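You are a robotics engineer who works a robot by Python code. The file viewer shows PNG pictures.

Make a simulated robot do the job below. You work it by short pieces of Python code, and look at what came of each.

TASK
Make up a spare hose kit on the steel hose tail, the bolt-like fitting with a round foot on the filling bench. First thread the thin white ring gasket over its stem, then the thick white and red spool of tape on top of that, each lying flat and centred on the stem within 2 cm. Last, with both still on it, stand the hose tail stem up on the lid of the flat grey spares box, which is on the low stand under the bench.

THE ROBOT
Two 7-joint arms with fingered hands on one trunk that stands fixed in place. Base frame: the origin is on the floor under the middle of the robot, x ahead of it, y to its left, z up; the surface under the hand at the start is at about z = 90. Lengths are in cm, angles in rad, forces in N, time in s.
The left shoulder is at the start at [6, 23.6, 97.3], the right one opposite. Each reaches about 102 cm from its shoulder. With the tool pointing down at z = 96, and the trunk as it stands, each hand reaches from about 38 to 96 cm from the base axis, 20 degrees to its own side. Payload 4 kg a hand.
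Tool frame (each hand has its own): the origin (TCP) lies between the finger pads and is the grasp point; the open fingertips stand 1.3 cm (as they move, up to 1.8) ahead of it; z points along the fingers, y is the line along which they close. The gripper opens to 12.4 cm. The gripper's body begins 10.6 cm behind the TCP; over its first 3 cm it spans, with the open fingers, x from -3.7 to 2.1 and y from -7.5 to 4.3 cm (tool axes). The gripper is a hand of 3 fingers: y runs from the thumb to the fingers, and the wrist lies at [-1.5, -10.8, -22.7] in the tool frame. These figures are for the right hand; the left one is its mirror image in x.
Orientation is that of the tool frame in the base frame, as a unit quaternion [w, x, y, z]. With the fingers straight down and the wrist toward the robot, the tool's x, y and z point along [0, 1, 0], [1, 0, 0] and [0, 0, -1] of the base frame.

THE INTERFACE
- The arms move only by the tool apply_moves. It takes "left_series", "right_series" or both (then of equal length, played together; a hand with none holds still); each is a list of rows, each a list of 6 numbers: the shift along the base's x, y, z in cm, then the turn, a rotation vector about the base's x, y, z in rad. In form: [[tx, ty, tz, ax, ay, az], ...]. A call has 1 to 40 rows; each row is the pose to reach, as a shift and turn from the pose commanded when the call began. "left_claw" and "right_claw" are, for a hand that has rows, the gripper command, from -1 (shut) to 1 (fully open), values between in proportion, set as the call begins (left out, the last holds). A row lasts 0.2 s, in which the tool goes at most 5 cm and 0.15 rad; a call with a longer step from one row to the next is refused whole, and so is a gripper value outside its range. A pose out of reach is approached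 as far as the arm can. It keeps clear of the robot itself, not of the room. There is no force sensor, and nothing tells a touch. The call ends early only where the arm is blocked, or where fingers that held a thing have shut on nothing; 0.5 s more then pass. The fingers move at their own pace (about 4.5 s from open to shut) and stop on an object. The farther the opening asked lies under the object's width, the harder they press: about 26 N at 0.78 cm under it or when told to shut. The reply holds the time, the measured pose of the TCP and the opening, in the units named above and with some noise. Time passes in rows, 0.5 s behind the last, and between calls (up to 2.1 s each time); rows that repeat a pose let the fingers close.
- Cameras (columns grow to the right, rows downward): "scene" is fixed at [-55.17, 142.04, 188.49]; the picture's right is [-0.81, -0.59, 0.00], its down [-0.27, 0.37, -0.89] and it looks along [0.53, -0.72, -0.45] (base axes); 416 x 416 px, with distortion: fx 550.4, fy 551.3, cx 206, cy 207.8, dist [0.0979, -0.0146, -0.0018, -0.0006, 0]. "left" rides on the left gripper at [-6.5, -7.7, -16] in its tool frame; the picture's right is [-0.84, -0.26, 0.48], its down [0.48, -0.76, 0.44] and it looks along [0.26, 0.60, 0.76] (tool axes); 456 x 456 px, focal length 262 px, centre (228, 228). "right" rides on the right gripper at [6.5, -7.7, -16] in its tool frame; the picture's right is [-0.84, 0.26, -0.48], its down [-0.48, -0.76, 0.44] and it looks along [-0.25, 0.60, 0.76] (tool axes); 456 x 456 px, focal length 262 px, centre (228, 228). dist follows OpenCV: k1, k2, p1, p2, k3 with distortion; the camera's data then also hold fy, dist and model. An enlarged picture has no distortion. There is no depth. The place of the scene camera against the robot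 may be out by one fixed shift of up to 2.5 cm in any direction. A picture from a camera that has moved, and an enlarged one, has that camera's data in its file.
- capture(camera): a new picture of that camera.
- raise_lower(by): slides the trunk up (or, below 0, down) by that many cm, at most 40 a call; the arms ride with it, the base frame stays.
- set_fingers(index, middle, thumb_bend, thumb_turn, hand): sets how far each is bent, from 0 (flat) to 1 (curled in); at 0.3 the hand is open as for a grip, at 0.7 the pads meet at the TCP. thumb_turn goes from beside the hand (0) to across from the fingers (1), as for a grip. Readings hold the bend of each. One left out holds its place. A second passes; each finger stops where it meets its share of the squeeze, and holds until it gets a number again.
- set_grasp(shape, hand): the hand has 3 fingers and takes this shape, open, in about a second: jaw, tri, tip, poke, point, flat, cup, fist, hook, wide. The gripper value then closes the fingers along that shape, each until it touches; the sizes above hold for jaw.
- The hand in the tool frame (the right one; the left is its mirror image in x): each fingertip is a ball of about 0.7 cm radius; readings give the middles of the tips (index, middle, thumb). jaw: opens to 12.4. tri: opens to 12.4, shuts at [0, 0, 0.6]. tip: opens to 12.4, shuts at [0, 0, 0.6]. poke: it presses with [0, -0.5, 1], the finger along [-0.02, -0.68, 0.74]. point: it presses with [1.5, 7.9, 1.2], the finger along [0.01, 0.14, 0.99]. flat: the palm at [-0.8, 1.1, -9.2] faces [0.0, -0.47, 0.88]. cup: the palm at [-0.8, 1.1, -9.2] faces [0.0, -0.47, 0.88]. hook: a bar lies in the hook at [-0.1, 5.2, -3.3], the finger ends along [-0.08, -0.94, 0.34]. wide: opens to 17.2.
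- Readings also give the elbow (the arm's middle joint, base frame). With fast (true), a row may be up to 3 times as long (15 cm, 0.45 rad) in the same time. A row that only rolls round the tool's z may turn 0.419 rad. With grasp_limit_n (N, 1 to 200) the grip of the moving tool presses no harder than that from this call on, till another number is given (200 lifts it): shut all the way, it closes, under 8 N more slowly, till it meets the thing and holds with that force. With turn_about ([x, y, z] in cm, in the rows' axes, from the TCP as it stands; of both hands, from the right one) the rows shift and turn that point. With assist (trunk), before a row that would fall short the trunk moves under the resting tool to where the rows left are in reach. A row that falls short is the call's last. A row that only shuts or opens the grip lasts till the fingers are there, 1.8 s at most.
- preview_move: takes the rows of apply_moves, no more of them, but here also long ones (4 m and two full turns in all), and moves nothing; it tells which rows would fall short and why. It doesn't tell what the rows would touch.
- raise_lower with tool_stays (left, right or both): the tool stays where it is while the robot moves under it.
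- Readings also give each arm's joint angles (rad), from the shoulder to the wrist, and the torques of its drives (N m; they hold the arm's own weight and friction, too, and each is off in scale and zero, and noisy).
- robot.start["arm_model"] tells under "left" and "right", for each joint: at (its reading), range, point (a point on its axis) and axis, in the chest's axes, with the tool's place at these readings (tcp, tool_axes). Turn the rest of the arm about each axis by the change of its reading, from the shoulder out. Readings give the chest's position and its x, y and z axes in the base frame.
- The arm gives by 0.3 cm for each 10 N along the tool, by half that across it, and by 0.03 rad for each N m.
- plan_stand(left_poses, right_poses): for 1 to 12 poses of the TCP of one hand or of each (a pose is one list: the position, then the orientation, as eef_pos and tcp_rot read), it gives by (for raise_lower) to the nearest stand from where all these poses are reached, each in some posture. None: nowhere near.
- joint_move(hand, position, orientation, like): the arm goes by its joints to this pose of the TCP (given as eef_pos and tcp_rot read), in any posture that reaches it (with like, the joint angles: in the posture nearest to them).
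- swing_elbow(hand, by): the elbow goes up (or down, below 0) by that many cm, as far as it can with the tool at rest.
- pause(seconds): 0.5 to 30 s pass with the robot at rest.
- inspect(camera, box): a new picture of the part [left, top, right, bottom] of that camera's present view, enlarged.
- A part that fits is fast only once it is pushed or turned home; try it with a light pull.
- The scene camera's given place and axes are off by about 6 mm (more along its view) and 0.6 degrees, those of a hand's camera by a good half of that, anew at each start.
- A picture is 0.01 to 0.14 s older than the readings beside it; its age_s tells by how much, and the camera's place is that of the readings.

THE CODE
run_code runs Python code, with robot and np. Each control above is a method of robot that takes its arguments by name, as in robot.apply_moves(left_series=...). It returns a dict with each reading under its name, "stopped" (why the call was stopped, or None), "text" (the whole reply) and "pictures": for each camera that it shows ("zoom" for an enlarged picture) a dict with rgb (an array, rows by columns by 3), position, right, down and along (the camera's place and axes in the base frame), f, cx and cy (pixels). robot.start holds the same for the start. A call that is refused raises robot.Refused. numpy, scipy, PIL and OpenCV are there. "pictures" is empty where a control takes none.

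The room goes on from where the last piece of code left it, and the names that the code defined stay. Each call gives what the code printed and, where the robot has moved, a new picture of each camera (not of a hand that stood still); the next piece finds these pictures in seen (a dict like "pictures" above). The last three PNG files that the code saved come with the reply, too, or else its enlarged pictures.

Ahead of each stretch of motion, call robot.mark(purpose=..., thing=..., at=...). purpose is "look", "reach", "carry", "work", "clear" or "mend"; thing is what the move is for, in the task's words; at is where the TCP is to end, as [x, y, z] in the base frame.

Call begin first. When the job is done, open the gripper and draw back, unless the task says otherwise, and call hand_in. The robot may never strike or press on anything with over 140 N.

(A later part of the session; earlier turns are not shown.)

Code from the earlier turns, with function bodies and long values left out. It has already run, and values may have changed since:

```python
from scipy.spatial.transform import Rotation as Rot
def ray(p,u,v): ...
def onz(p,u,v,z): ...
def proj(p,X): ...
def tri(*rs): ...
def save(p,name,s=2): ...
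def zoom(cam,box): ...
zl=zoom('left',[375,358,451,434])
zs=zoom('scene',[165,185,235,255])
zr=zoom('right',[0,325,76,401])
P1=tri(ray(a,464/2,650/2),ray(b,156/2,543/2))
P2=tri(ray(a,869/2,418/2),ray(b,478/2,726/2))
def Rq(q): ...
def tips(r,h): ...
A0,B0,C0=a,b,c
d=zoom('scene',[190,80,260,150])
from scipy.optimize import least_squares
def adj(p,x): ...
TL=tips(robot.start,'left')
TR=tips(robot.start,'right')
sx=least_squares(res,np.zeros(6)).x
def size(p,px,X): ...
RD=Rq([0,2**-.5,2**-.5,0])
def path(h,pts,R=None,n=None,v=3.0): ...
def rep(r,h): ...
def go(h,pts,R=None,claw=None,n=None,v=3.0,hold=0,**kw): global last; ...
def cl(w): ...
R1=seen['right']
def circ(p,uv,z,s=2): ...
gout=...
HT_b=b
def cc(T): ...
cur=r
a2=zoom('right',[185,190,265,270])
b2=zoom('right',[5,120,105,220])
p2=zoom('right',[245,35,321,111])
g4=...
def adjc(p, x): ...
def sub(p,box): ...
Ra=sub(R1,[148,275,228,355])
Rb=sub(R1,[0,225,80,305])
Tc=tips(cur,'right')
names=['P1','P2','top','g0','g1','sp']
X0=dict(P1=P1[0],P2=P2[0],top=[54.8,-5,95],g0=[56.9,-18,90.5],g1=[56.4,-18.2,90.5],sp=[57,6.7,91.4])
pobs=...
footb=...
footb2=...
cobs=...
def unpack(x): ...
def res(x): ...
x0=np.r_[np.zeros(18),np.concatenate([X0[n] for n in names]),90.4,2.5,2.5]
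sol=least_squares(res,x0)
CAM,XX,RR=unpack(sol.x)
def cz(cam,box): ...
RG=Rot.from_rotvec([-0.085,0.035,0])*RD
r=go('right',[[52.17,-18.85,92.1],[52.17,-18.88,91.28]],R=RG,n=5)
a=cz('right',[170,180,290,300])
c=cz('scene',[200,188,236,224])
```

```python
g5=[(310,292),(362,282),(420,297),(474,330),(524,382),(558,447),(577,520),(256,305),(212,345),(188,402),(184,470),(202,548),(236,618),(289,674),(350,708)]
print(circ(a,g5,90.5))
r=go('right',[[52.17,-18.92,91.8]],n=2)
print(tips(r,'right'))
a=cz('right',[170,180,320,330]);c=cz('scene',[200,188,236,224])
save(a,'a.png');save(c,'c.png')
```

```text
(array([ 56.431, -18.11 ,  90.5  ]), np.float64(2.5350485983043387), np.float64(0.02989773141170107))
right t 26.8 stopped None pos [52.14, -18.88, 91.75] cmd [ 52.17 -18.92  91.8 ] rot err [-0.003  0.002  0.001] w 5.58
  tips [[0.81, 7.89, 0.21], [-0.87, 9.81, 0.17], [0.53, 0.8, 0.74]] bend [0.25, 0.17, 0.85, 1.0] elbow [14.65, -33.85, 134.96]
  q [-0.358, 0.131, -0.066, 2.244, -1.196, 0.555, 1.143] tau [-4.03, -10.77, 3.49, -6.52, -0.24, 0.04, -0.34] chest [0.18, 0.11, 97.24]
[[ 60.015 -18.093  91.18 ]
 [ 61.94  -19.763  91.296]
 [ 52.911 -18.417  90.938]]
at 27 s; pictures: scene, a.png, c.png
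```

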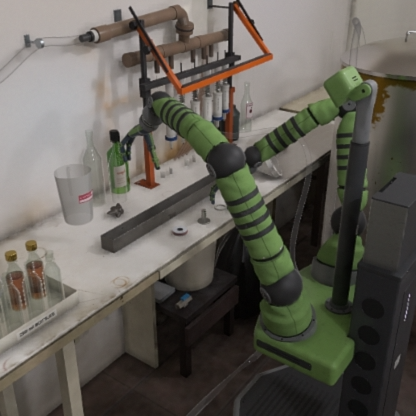

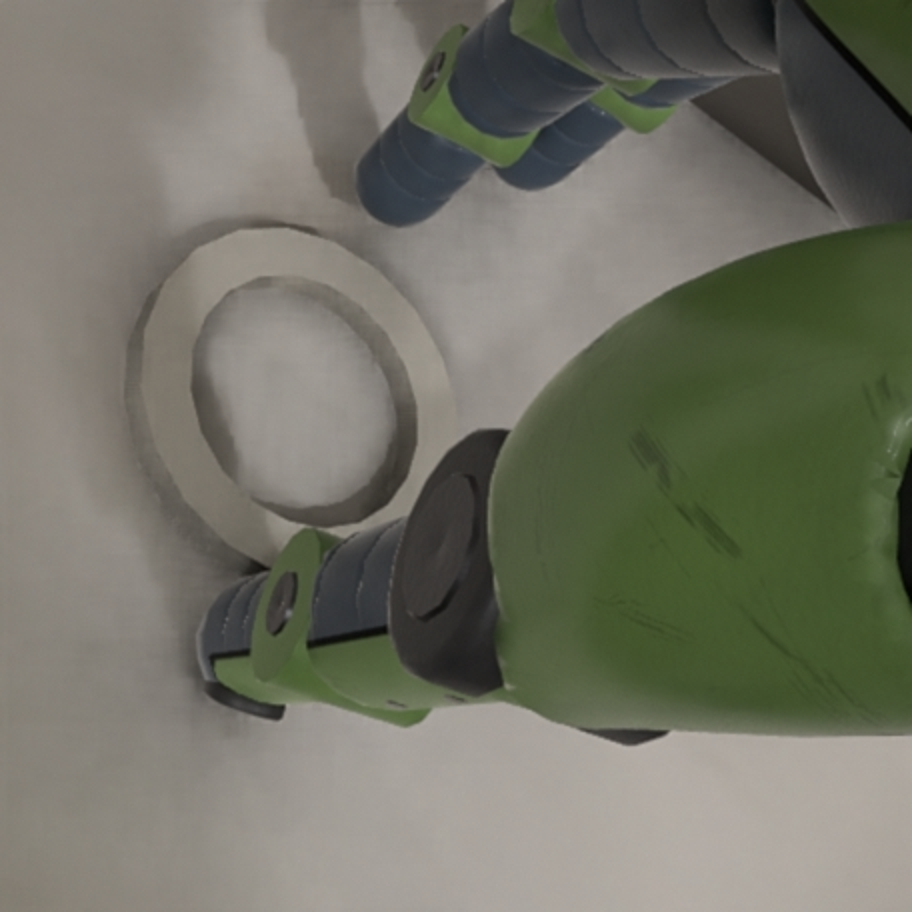

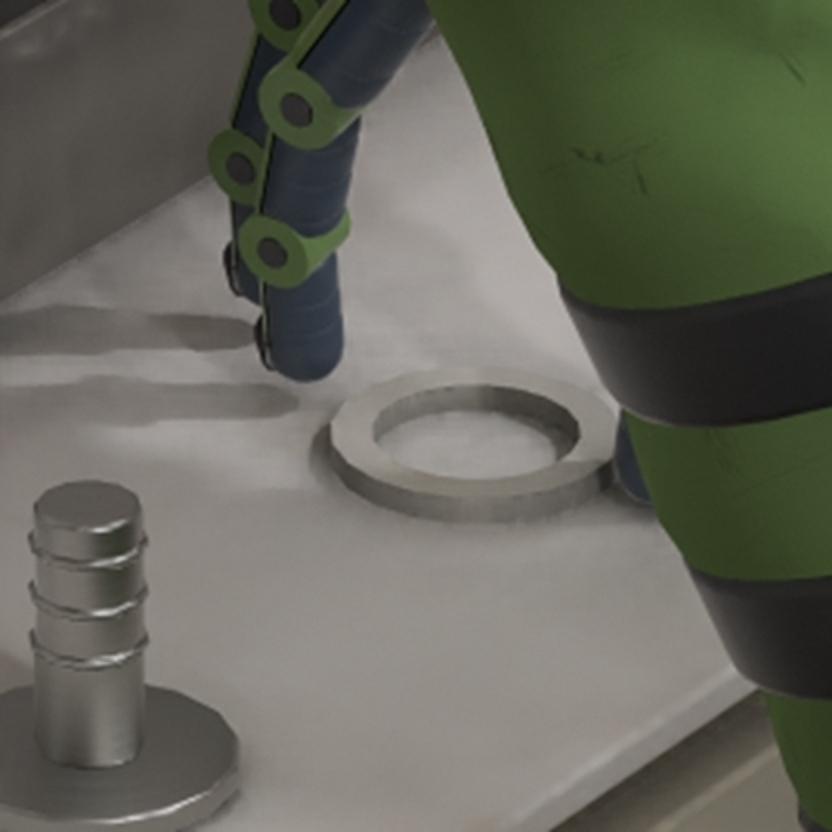

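```python
r=robot.set_fingers(index=0.268,thumb_bend=0.765,hand='right');rep(r,'right')
print(tips(r,'right'))
a=cz('right',[170,180,320,330]);c=cz('scene',[200,188,236,224])
save(a,'a.png');save(c,'c.png')
```

```text
right t 27.8 stopped None pos [52.11, -18.9, 91.77] cmd [ 52.17 -18.92  91.8 ] rot err [-0.004  0.003 -0.   ] w 5.18
  tips [[0.89, 7.67, 0.35], [-0.87, 9.81, 0.17], [0.5, 0.98, 0.8]] bend [0.26, 0.17, 0.85, 1.0] elbow [14.65, -33.85, 134.96]
  q [-0.36, 0.131, -0.066, 2.246, -1.197, 0.555, 1.145] tau [-4.33, -10.18, 3.81, -6.55, -0.11, -0.02, -0.42] chest [0.18, 0.11, 97.26]
[[ 59.76  -18.058  91.05 ]
 [ 61.908 -19.798  91.304]
 [ 53.058 -18.475  90.892]]
at 28 s; pictures: scene, right, a.png, c.png
```

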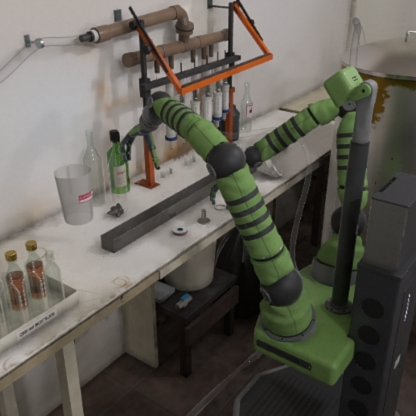

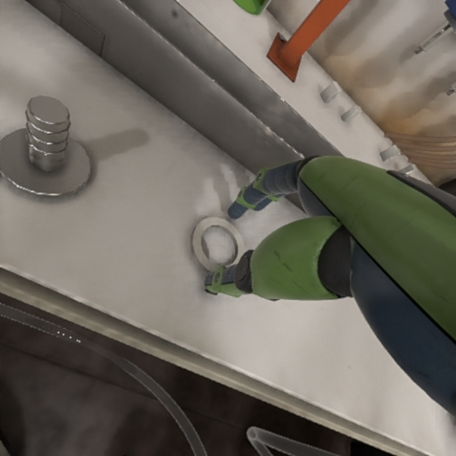

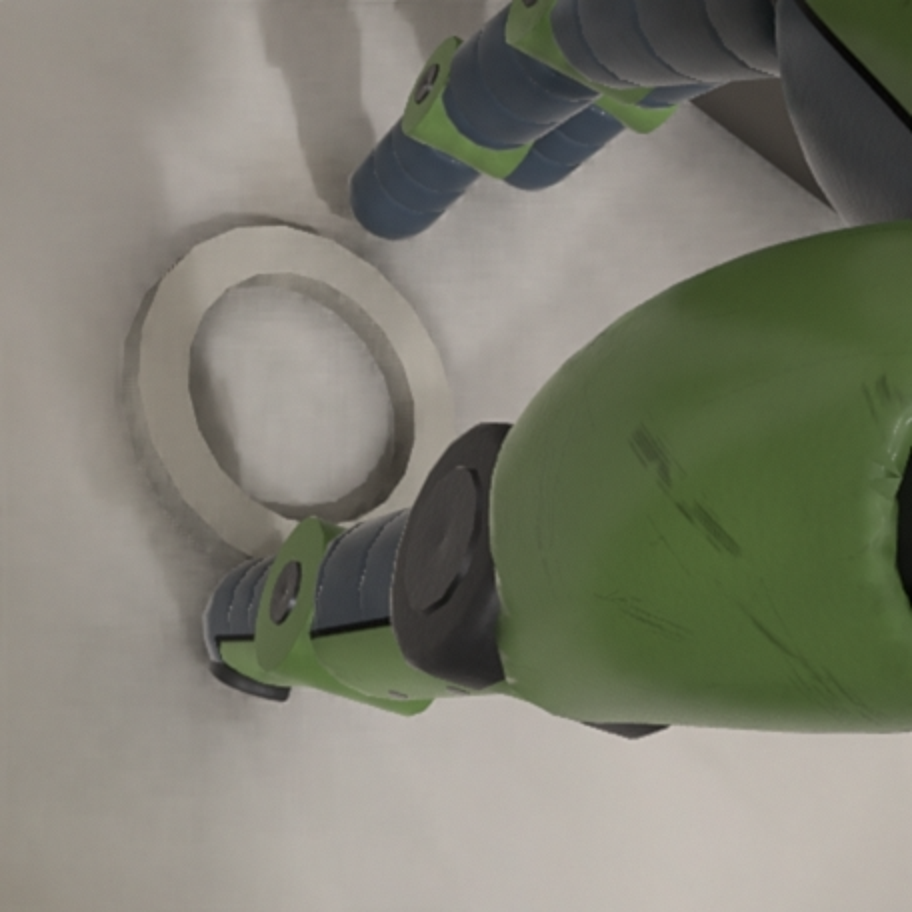

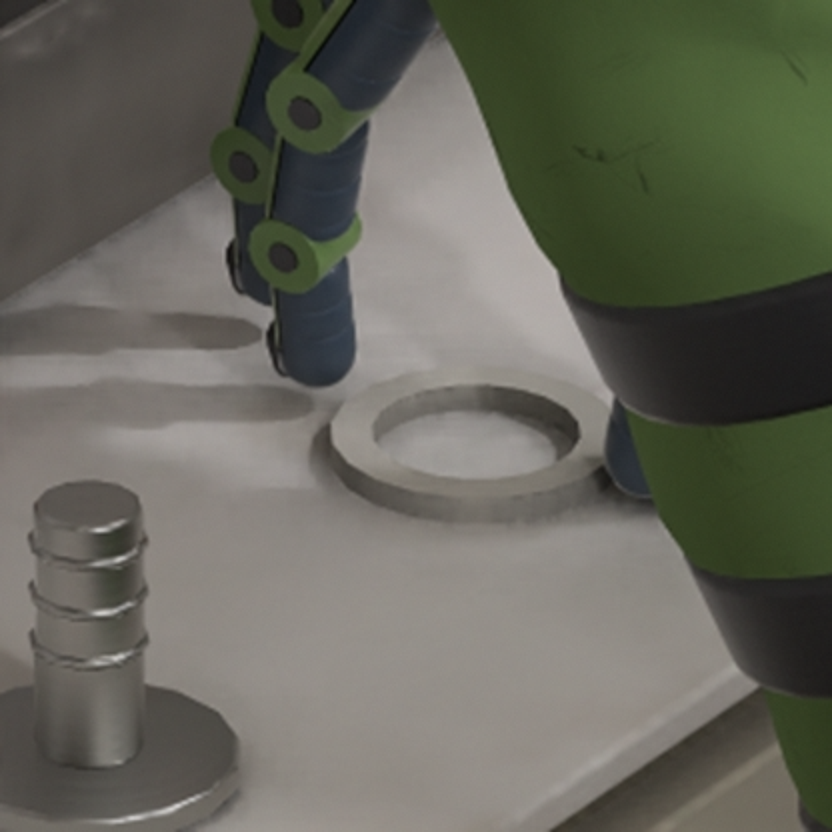

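```python
RG=Rot.from_rotvec([-0.085,0.066,0])*RD
r=go('right',[[52.22,-18.78,91.68]],R=RG,n=2)
print(tips(r,'right'))
r=robot.set_fingers(index=0.33,thumb_bend=0.79,hand='right');rep(r,'right')
print(tips(r,'right'))
a=cz('right',[170,180,320,330]);c=cz('scene',[200,188,236,224])
save(a,'a.png');save(c,'c.png')
```

```text
right t 28.6 stopped None pos [52.06, -18.65, 91.83] cmd [ 52.22 -18.78  91.68] rot err [-0.003 -0.001  0.   ] w 4.97
  tips [[0.89, 7.67, 0.35], [-0.87, 9.81, 0.17], [0.44, 1.26, 0.64]] bend [0.26, 0.17, 0.86, 1.0] elbow [14.75, -34.06, 134.84]
  q [-0.351, 0.143, -0.061, 2.224, -1.136, 0.569, 1.087] tau [-3.71, -10.9, 3.41, -6.06, -0.11, -0.11, -0.34] chest [0.17, 0.11, 97.27]
[[ 59.688 -17.816  90.906]
 [ 61.841 -19.56   91.1  ]
 [ 53.275 -18.271  91.073]]
right t 29.6 stopped None pos [52.29, -18.66, 91.74] cmd [ 52.22 -18.78  91.68] rot err [ 0.    -0.004  0.   ] w 6.03
  tips [[0.93, 7.1, 0.5], [-0.87, 9.81, 0.17], [0.24, -0.36, 1.04]] bend [0.29, 0.17, 0.39, 1.0] elbow [15.04, -33.87, 134.73]
  q [-0.353, 0.143, -0.059, 2.222, -1.133, 0.569, 1.086] tau [-4.01, -7.9, 3.4, -4.48, 0.21, 0.38, -0.43] chest [0.17, 0.11, 97.27]
[[ 59.343 -17.794  90.723]
 [ 62.073 -19.567  91.035]
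 [ 51.865 -18.508  90.708]]
at 30 s; pictures: scene, right, a.png, c.png
```

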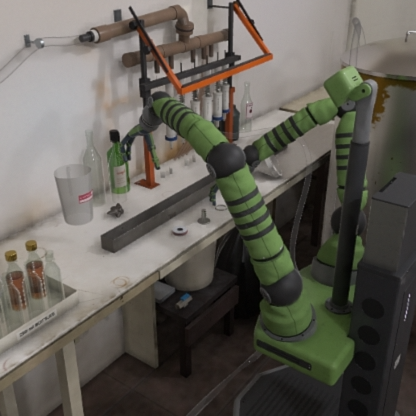

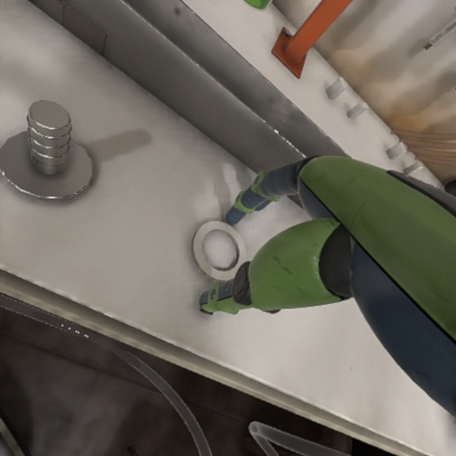

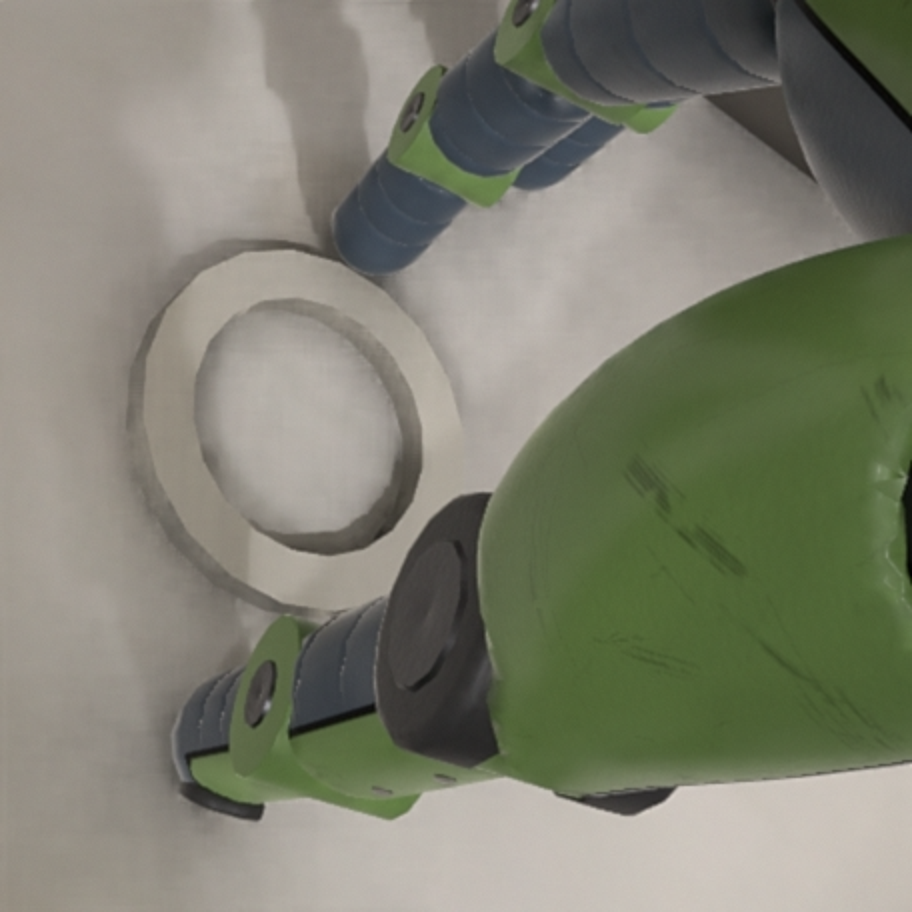

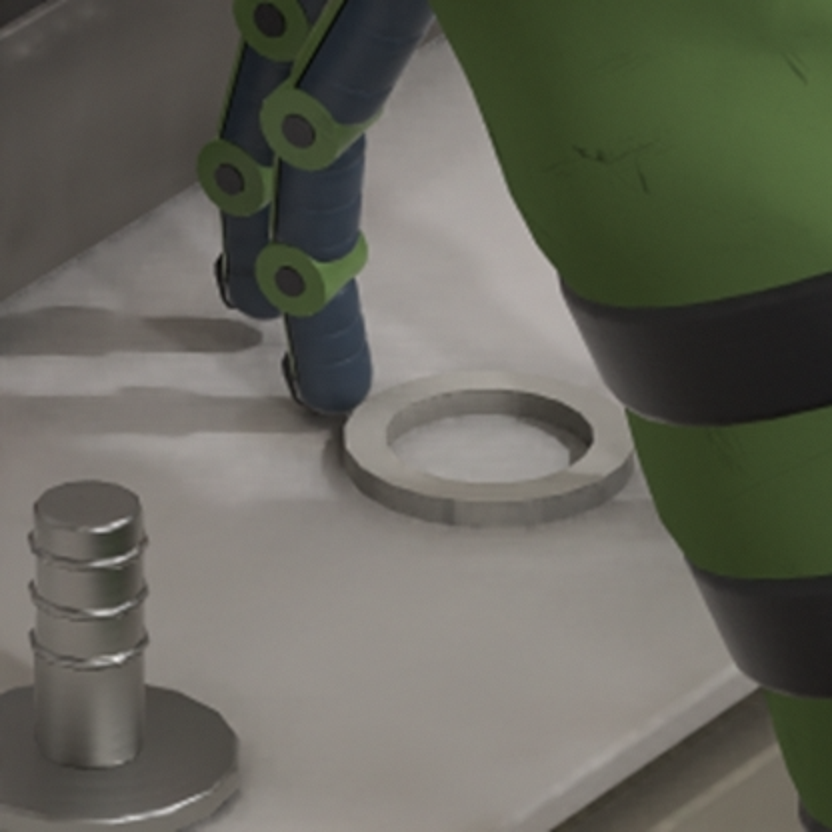

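```python
r=go('right',[[52.22,-18.78,91.8]],n=2,grasp_limit_n=2.5)
print(tips(r,'right'))
r=robot.set_fingers(index=0.38,thumb_bend=0.79,hand='right');rep(r,'right')
print(tips(r,'right'))
a=cz('right',[170,180,320,330]);c=cz('scene',[200,188,236,224])
save(a,'a.png');save(c,'c.png')
```

```text
right t 30.1 stopped None pos [52.26, -18.64, 91.76] cmd [ 52.22 -18.78  91.8 ] rot err [ 0.    -0.004  0.002] w 6.06
  tips [[0.93, 7.1, 0.5], [-0.87, 9.81, 0.17], [0.24, -0.36, 1.04]] bend [0.29, 0.17, 0.39, 1.0] elbow [15.04, -33.87, 134.73]
  q [-0.353, 0.143, -0.059, 2.22, -1.129, 0.571, 1.082] tau [-4.27, -9.91, 3.44, -5.74, 0.08, 0.15, -0.42] chest [0.17, 0.11, 97.26]
[[ 59.311 -17.764  90.743]
 [ 62.044 -19.533  91.055]
 [ 51.835 -18.489  90.728]]
right t 31.0 stopped None pos [52.26, -18.62, 91.77] cmd [ 52.22 -18.78  91.8 ] rot err [ 0.    -0.004  0.002] w 6.18
  tips [[0.9, 6.83, 0.6], [-0.87, 9.81, 0.17], [0.36, -0.79, 1.11]] bend [0.3, 0.17, 0.34, 1.0] elbow [15.04, -33.87, 134.73]
  q [-0.353, 0.143, -0.059, 2.22, -1.129, 0.571, 1.082] tau [-4.06, -9.23, 3.24, -5.23, 0.15, 0.14, -0.42] chest [0.17, 0.11, 97.26]
[[ 59.036 -17.782  90.673]
 [ 62.044 -19.513  91.065]
 [ 51.401 -18.354  90.685]]
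at 31 s; pictures: scene, a.png, c.png
```

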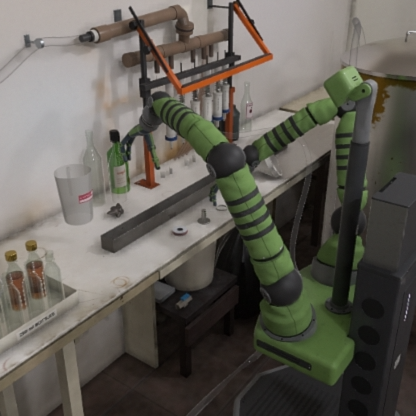

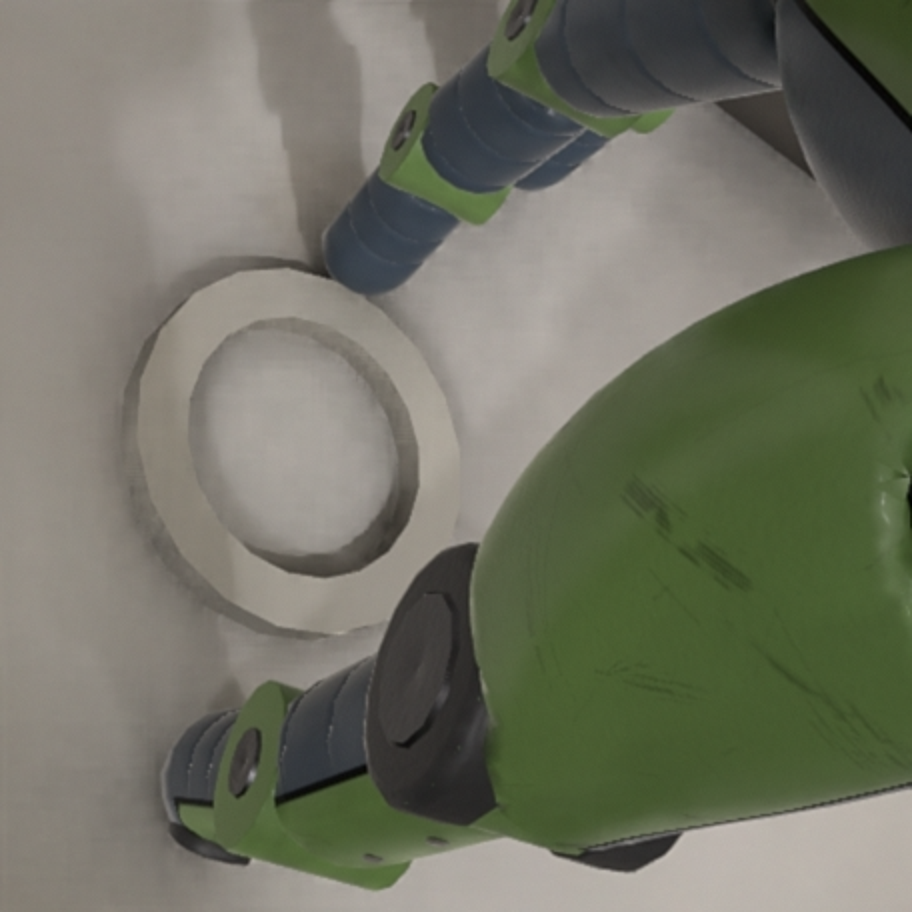

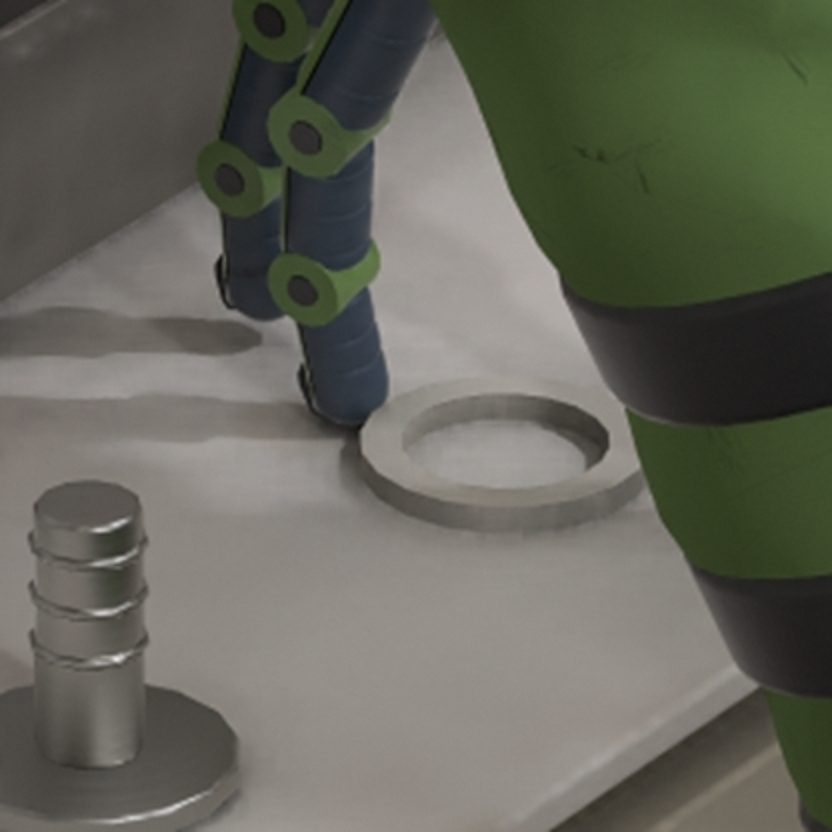

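```python
g6=[(243,273),(286,268),(333,280),(376,305),(416,347),(444,398),(459,457),(459,514),(198,289),(162,325),(141,374),(138,430),(150,494),(180,553),(224,599),(274,627),(331,633)]
print(circ(a,g6,90.5),onz(c,507/2,441/2,90.5))
RG=Rot.from_rotvec([-0.085,0.035,0])*RD
r=go('right',[[51.65,-18.85,92.5]],R=RG,n=3,grasp_limit_n=8)
r=robot.set_fingers(index=0.25,thumb_bend=0.77,hand='right');rep(r,'right')
print(tips(r,'right'))
```

```text
(array([ 55.925, -18.024,  90.5  ]), np.float64(2.5317993099810874), np.float64(0.015902783834972022)) [ 55.797 -18.057  90.5  ]
right t 32.2 stopped None pos [51.68, -18.63, 92.46] cmd [ 51.65 -18.85  92.5 ] rot err [ 0.007 -0.003 -0.001] w 6.03
  tips [[0.83, 6.49, 0.65], [-0.87, 9.81, 0.17], [0.32, -0.97, 1.06]] bend [0.32, 0.17, 0.39, 1.0] elbow [13.82, -34.37, 134.63]
  q [-0.363, 0.112, -0.059, 2.251, -1.175, 0.564, 1.133] tau [-4.12, -9.26, 3.53, -6.89, -0.05, 0.0, -0.42] chest [0.17, 0.11, 97.26]
right t 33.6 stopped None pos [51.69, -18.63, 92.46] cmd [ 51.65 -18.85  92.5 ] rot err [ 0.007 -0.003 -0.001] w 7.44
  tips [[0.84, 7.94, 0.16], [-0.87, 9.81, 0.17], [0.22, -1.04, 1.08]] bend [0.25, 0.17, 0.32, 1.0] elbow [13.82, -34.37, 134.63]
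  q [-0.361, 0.112, -0.059, 2.25, -1.175, 0.564, 1.133] tau [-4.0, -9.96, 3.53, -6.66, -0.12, -0.07, -0.39] chest [0.17, 0.11, 97.26]
[[ 59.621 -17.826  91.978]
 [ 61.489 -19.537  92.04 ]
 [ 50.615 -18.492  91.4  ]]
at 34 s; pictures: scene, right
```

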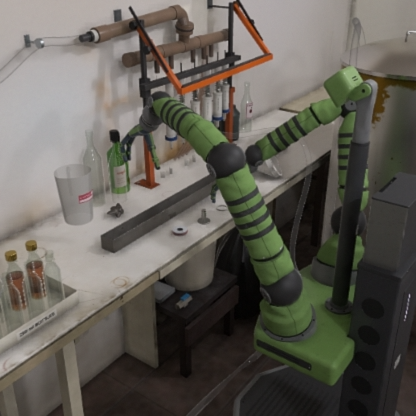

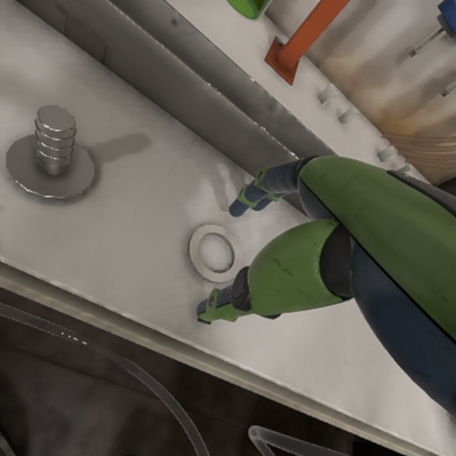

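```python
r=robot.set_fingers(index=0.38,middle=0.38,hand='right');rep(r,'right')
RG=Rot.from_rotvec([-0.07,0.075,0])*RD
r=go('right',[[53.5,-18.25,92.4]],R=RG,n=4)
print(tips(r,'right'))
a=cz('right',[170,200,320,350]);c=cz('scene',[200,188,236,224])
save(a,'a.png');save(c,'c.png')
```

```text
right t 35.0 stopped None pos [51.69, -18.63, 92.46] cmd [ 51.65 -18.85  92.5 ] rot err [ 0.007 -0.003 -0.001] w 5.4
  tips [[0.92, 6.21, 0.61], [-0.91, 7.46, 1.0], [0.36, -0.76, 1.14]] bend [0.35, 0.28, 0.32, 1.0] elbow [13.82, -34.37, 134.63]
  q [-0.361, 0.112, -0.059, 2.25, -1.175, 0.564, 1.133] tau [-4.07, -10.12, 3.69, -6.82, -0.11, -0.05, -0.38] chest [0.17, 0.11, 97.26]
right t 36.4 stopped None pos [53.37, -18.17, 92.49] cmd [ 53.5  -18.25  92.4 ] rot err [-0.001  0.001 -0.001] w 4.68
  tips [[0.81, 5.7, 0.44], [-0.85, 6.82, 0.8], [0.25, -0.49, 0.97]] bend [0.38, 0.3, 0.83, 1.0] elbow [15.71, -33.71, 134.48]
  q [-0.342, 0.168, -0.051, 2.168, -1.058, 0.579, 1.016] tau [-4.57, -11.96, 3.64, -6.71, -0.1, -0.17, -0.38] chest [0.18, 0.11, 97.26]
[[ 59.019 -17.416  91.561]
 [ 60.11  -19.102  91.235]
 [ 52.807 -17.987  91.545]]
at 36 s; pictures: scene, right, a.png, c.png
```

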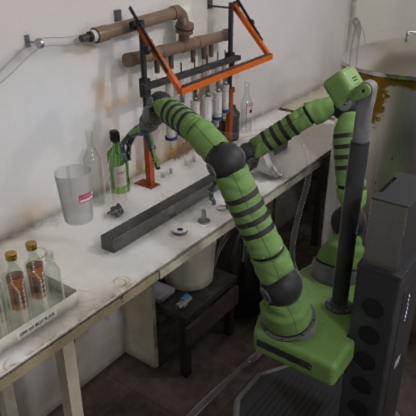

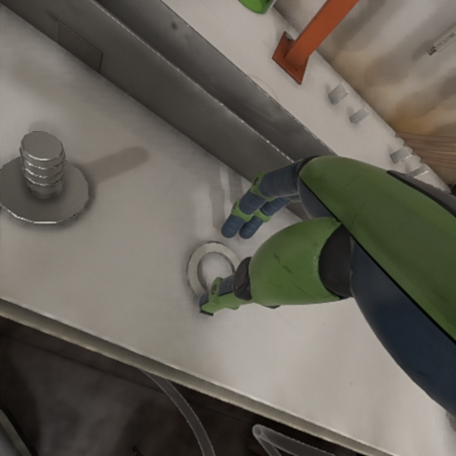

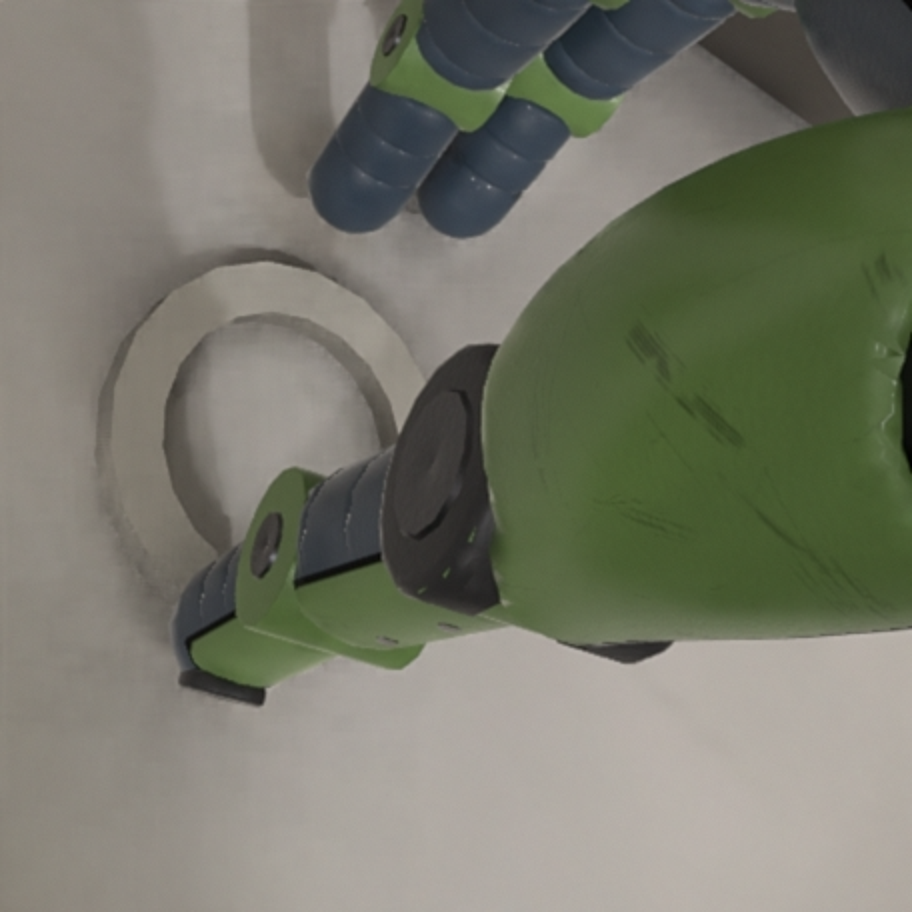

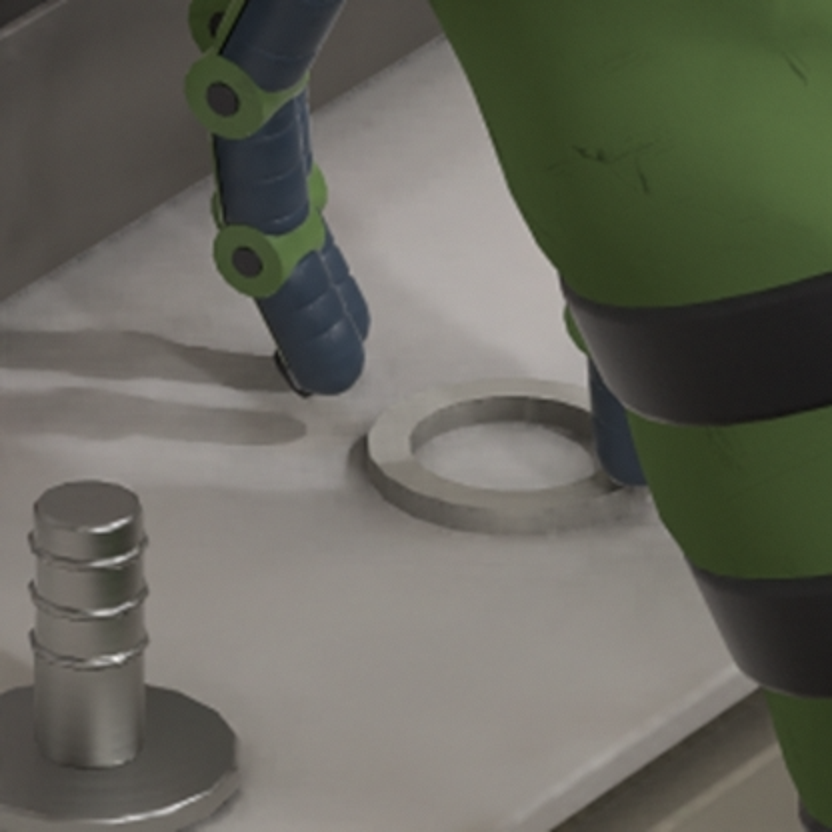

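```python
a=cz('right',[60,300,160,400]);c=cz('scene',[190,205,260,275])
save(a,'a.png');save(c,'c.png')
```

```text
at 36 s; pictures: a.png, c.png
```

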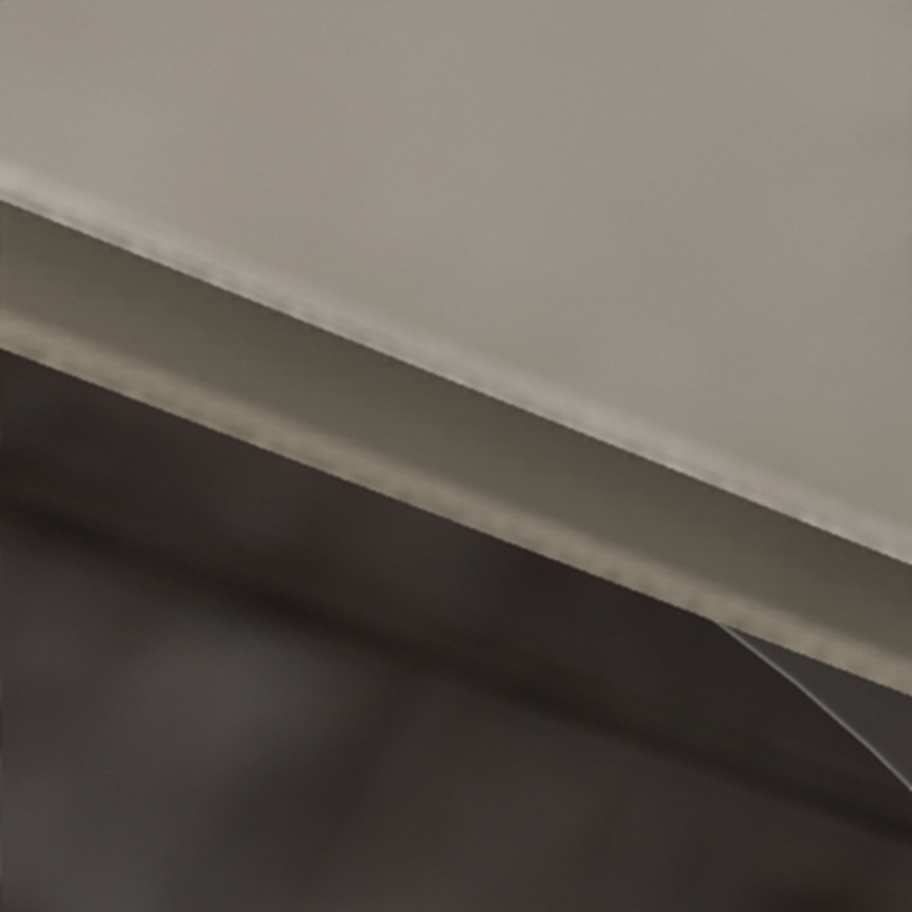

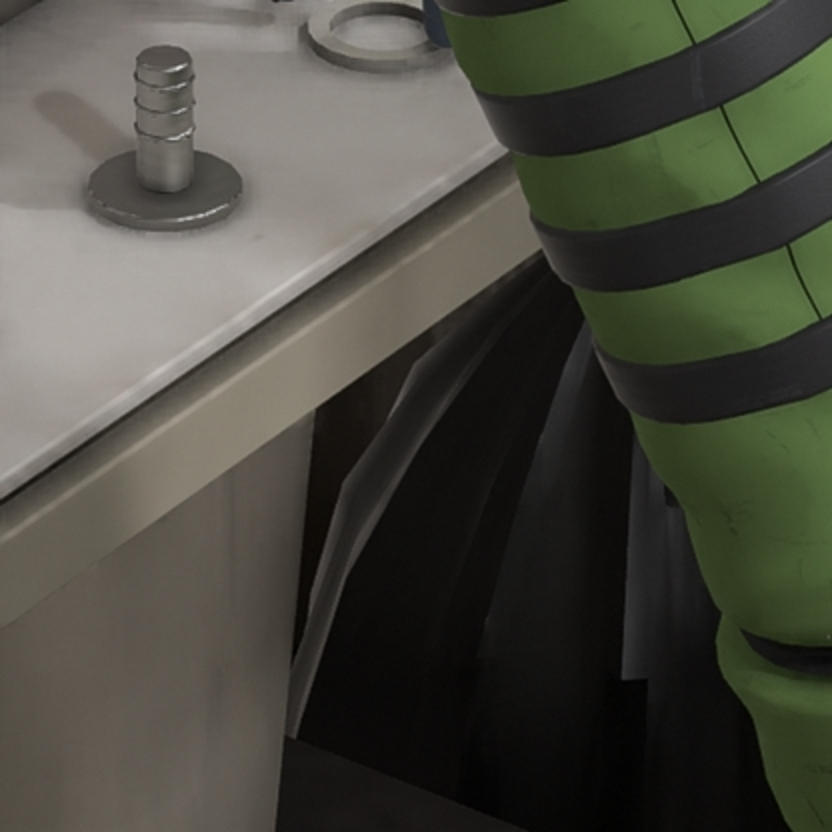

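```python
def yline(o1,o2):
    rs=[]
    for p,u,v in (o1,o2):
        o,dd=ray(p,u/2,v/2);o=o*[1,0,1];dd=dd*[1,0,1];rs.append((o,dd/np.linalg.norm(dd)))
    return tri(*rs)[0]
print(a['position'])
print('top edge',yline((a,456,362),(c,300,277)),'top lower',yline((a,456,382),(c,300,293)))
print('rail top',yline((a,456,505),(c,300,327)),'rail bottom',yline((a,456,522),(c,300,418)))
```

```text
[ 47.296 -10.464 108.817]
top edge [48.493  0.    89.969] top lower [48.412  0.    89.475]
rail top [47.745  0.    88.907] rail bottom [47.708  0.    85.666]
at 36 s; pictures: none, as the robot has not moved
```

```python
robot.mark(purpose='mend',thing='thin white ring gasket',at=[55.3,-18.05,91.6])
RG=Rot.from_rotvec([-0.02,0.045,0])*RD
r=go('right',[[55.3,-18.1,92.35]],R=RG,n=6,claw=cl(6.4),grasp_limit_n=10)
print(tips(r,'right'))
a=cz('right',[150,220,300,370]);c=cz('scene',[200,188,236,224])
save(a,'a.png');save(c,'c.png')
```

```text
right t 38.2 stopped None pos [55.39, -18.13, 92.38] cmd [ 55.3  -18.1   92.35] rot err [-0.003 -0.003  0.003] w 6.46
  tips [[0.82, 3.93, 0.47], [-0.94, 3.88, 0.47], [0.02, -4.02, 0.71]] bend [0.5, 0.49, 0.49, 1.0] elbow [16.54, -33.53, 134.83]
  q [-0.319, 0.18, -0.063, 2.149, -1.066, 0.506, 1.023] tau [-5.07, -12.27, 3.68, -6.5, -0.11, -0.21, -0.38] chest [0.18, 0.11, 97.26]
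[[ 59.294 -17.312  91.725]
 [ 59.25  -19.071  91.767]
 [ 51.343 -18.136  91.841]]
at 38 s; pictures: scene, right, a.png, c.png
```

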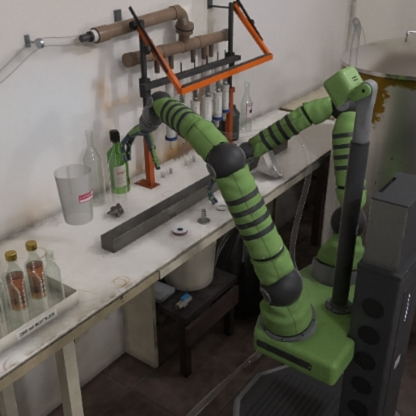

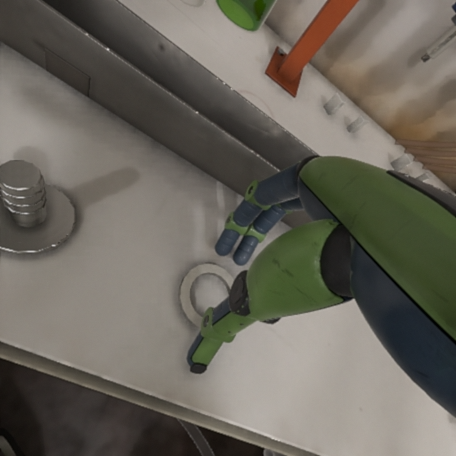

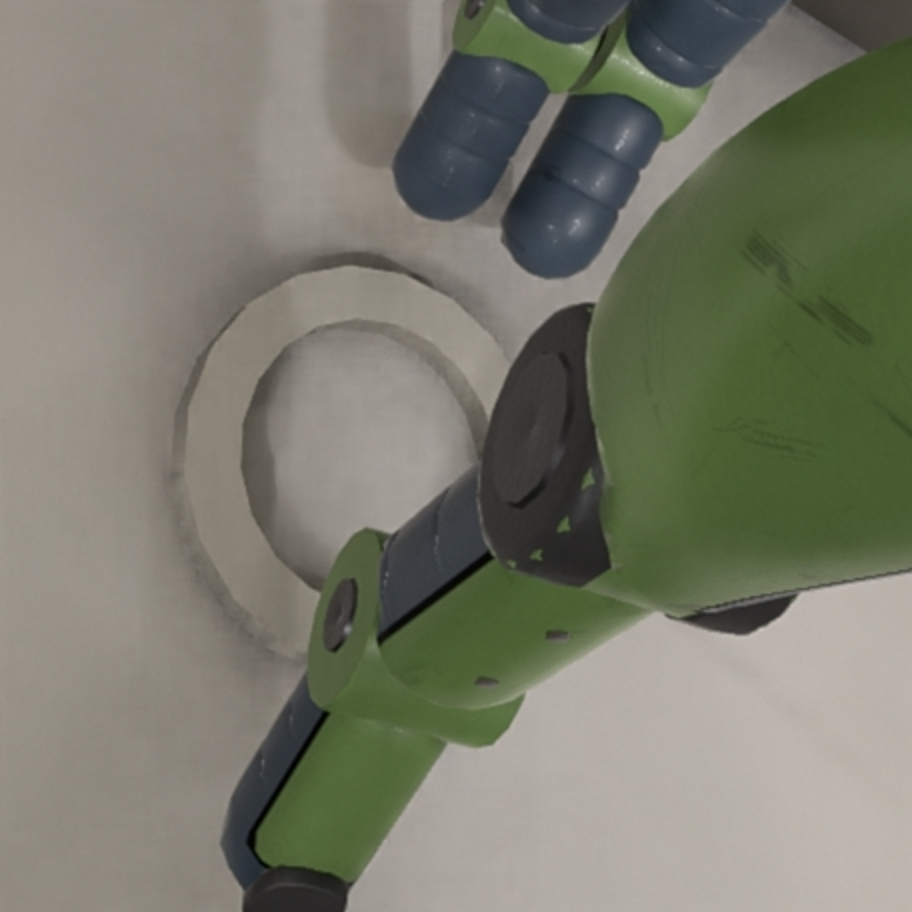

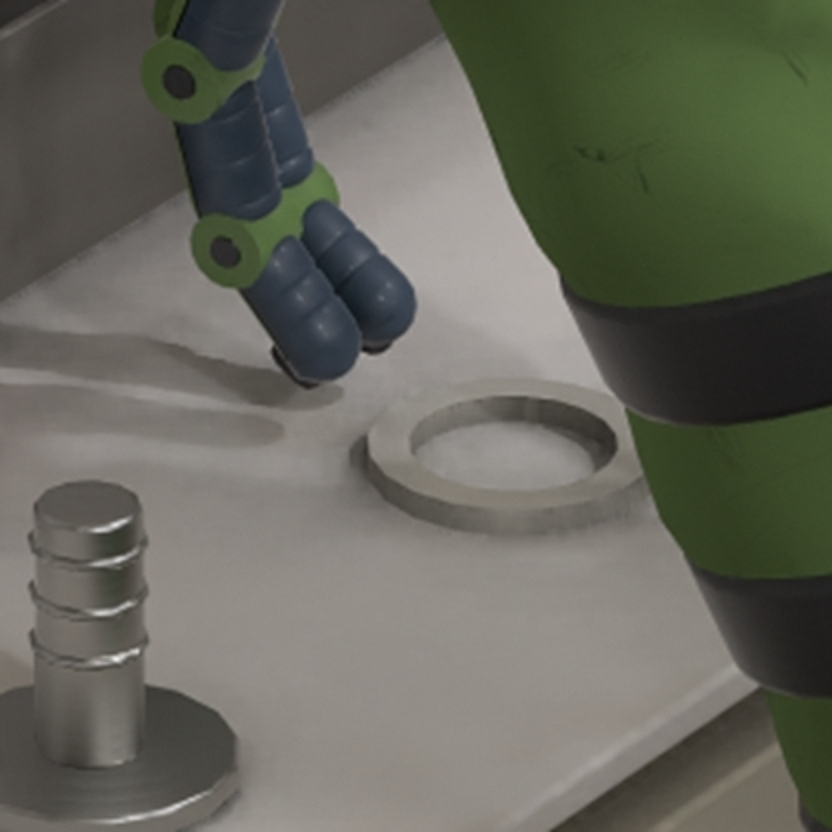

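```python
robot.mark(purpose='work',thing='thin white ring gasket',at=[49.5,-18.05,91.45])
RG=Rot.from_rotvec([-0.005,0.045,0])*RD
r=go('right',[[55.15,-18.02,91.47],[54.5,-18.0,91.44],[49.5,-18.0,91.44]],R=RG,n=13)
print(tips(r,'right'))
a=cz('right',[150,220,300,370]);c=cz('scene',[205,190,255,240])
save(a,'a.png');save(c,'c.png')
```

```text
right t 41.1 stopped None pos [49.52, -17.95, 91.51] cmd [ 49.5  -18.    91.44] rot err [0.005 0.    0.003] w 6.45
  tips [[0.82, 3.93, 0.47], [-0.94, 3.88, 0.47], [0.02, -4.02, 0.71]] bend [0.5, 0.49, 0.49, 1.0] elbow [12.63, -34.65, 134.98]
  q [-0.351, 0.072, -0.065, 2.318, -1.147, 0.487, 1.148] tau [-4.1, -9.49, 4.03, -6.42, 0.06, -0.03, -0.45] chest [0.17, 0.1, 97.26]
[[ 53.422 -17.119  90.863]
 [ 53.377 -18.879  90.865]
 [ 45.472 -17.941  90.983]]
at 41 s; pictures: scene, right, a.png, c.png
```

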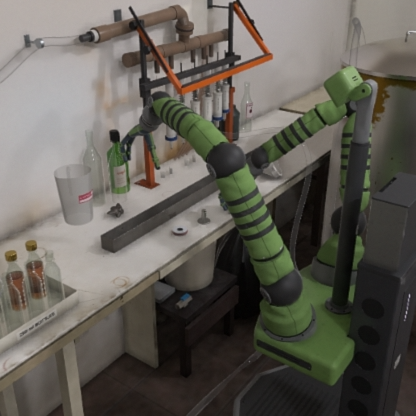

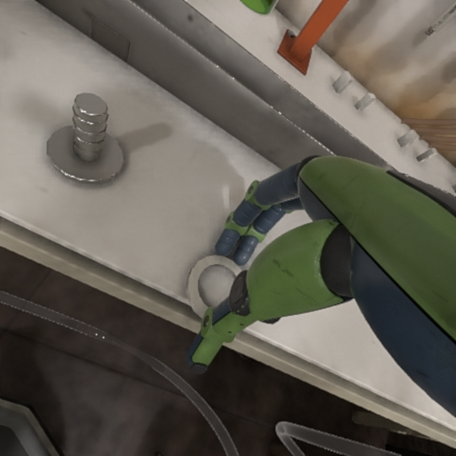

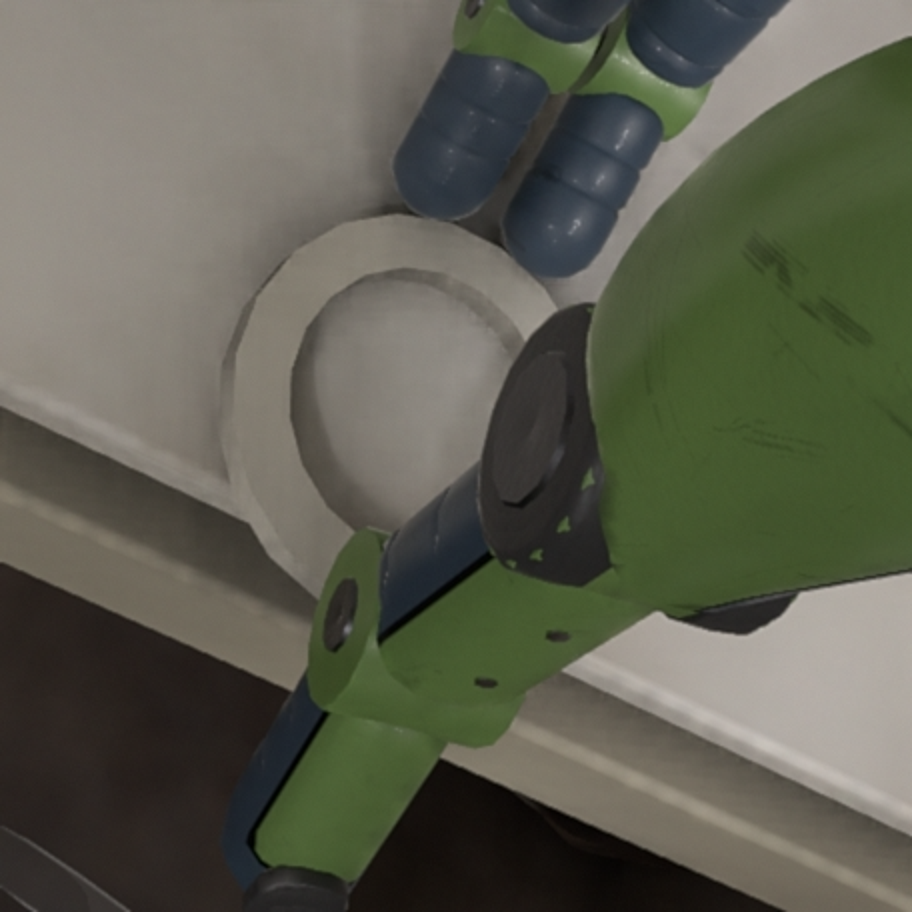

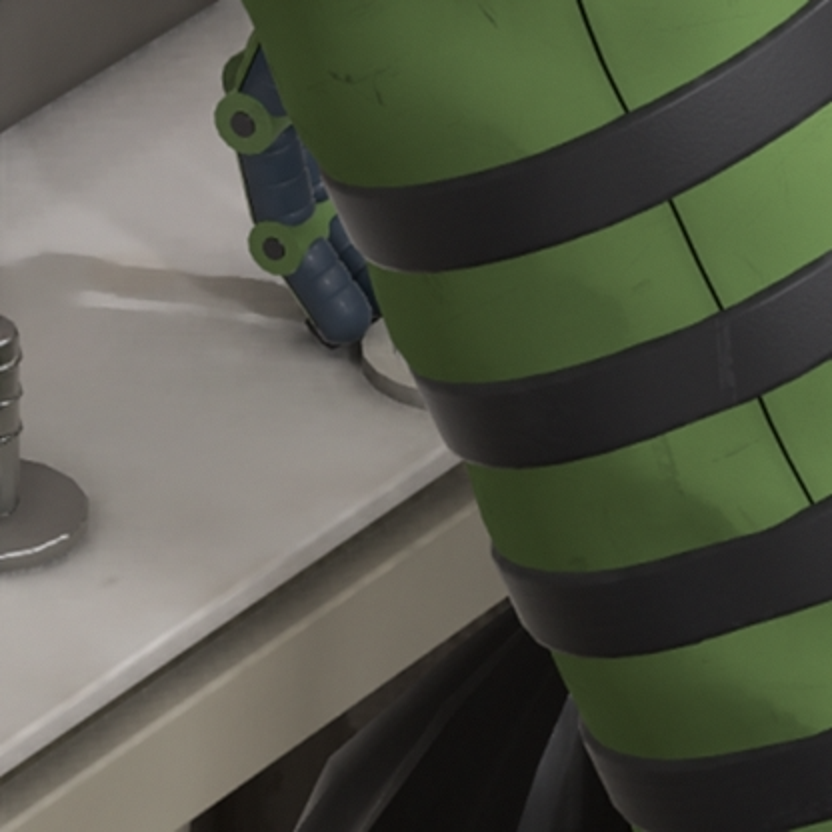

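```python
g7=[(349,222),(401,214),(452,222),(505,251),(547,292),(295,251),(259,295),(237,360),(234,432),(247,508),(281,570)]
print(circ(a,g7,90.5))
robot.mark(purpose='reach',thing='thin white ring gasket',at=[49.8,-18.0,90.45])
RG=Rot.from_rotvec([-0.008,-0.2,0])*RD
r=go('right',[[49.8,-18.02,90.42]],R=RG,n=5,claw=cl(6.0))
print(tips(r,'right'))
a=cz('right',[150,220,300,370]);c=cz('scene',[210,195,240,225])
save(a,'a.png');save(c,'c.png')
```

```text
(array([ 50.244, -18.166,  90.5  ]), np.float64(2.625249386265525), np.float64(0.03771191276782141))
right t 42.5 stopped None pos [49.82, -17.92, 90.48] cmd [ 49.8  -18.02  90.42] rot err [0.004 0.    0.002] w 6.09
  tips [[0.83, 3.75, 0.51], [-0.82, 3.68, 0.49], [0.06, -3.75, 0.71]] bend [0.5, 0.51, 0.5, 1.0] elbow [11.18, -35.5, 134.84]
  q [-0.368, 0.042, -0.077, 2.498, -1.972, 0.49, 1.953] tau [-3.16, -6.4, 3.54, -5.2, -0.09, 0.47, -0.38] chest [0.15, 0.1, 97.26]
[[ 53.596 -17.085  90.721]
 [ 53.525 -18.735  90.734]
 [ 46.285 -17.87   89.04 ]]
at 42 s; pictures: scene, right, a.png, c.png
```

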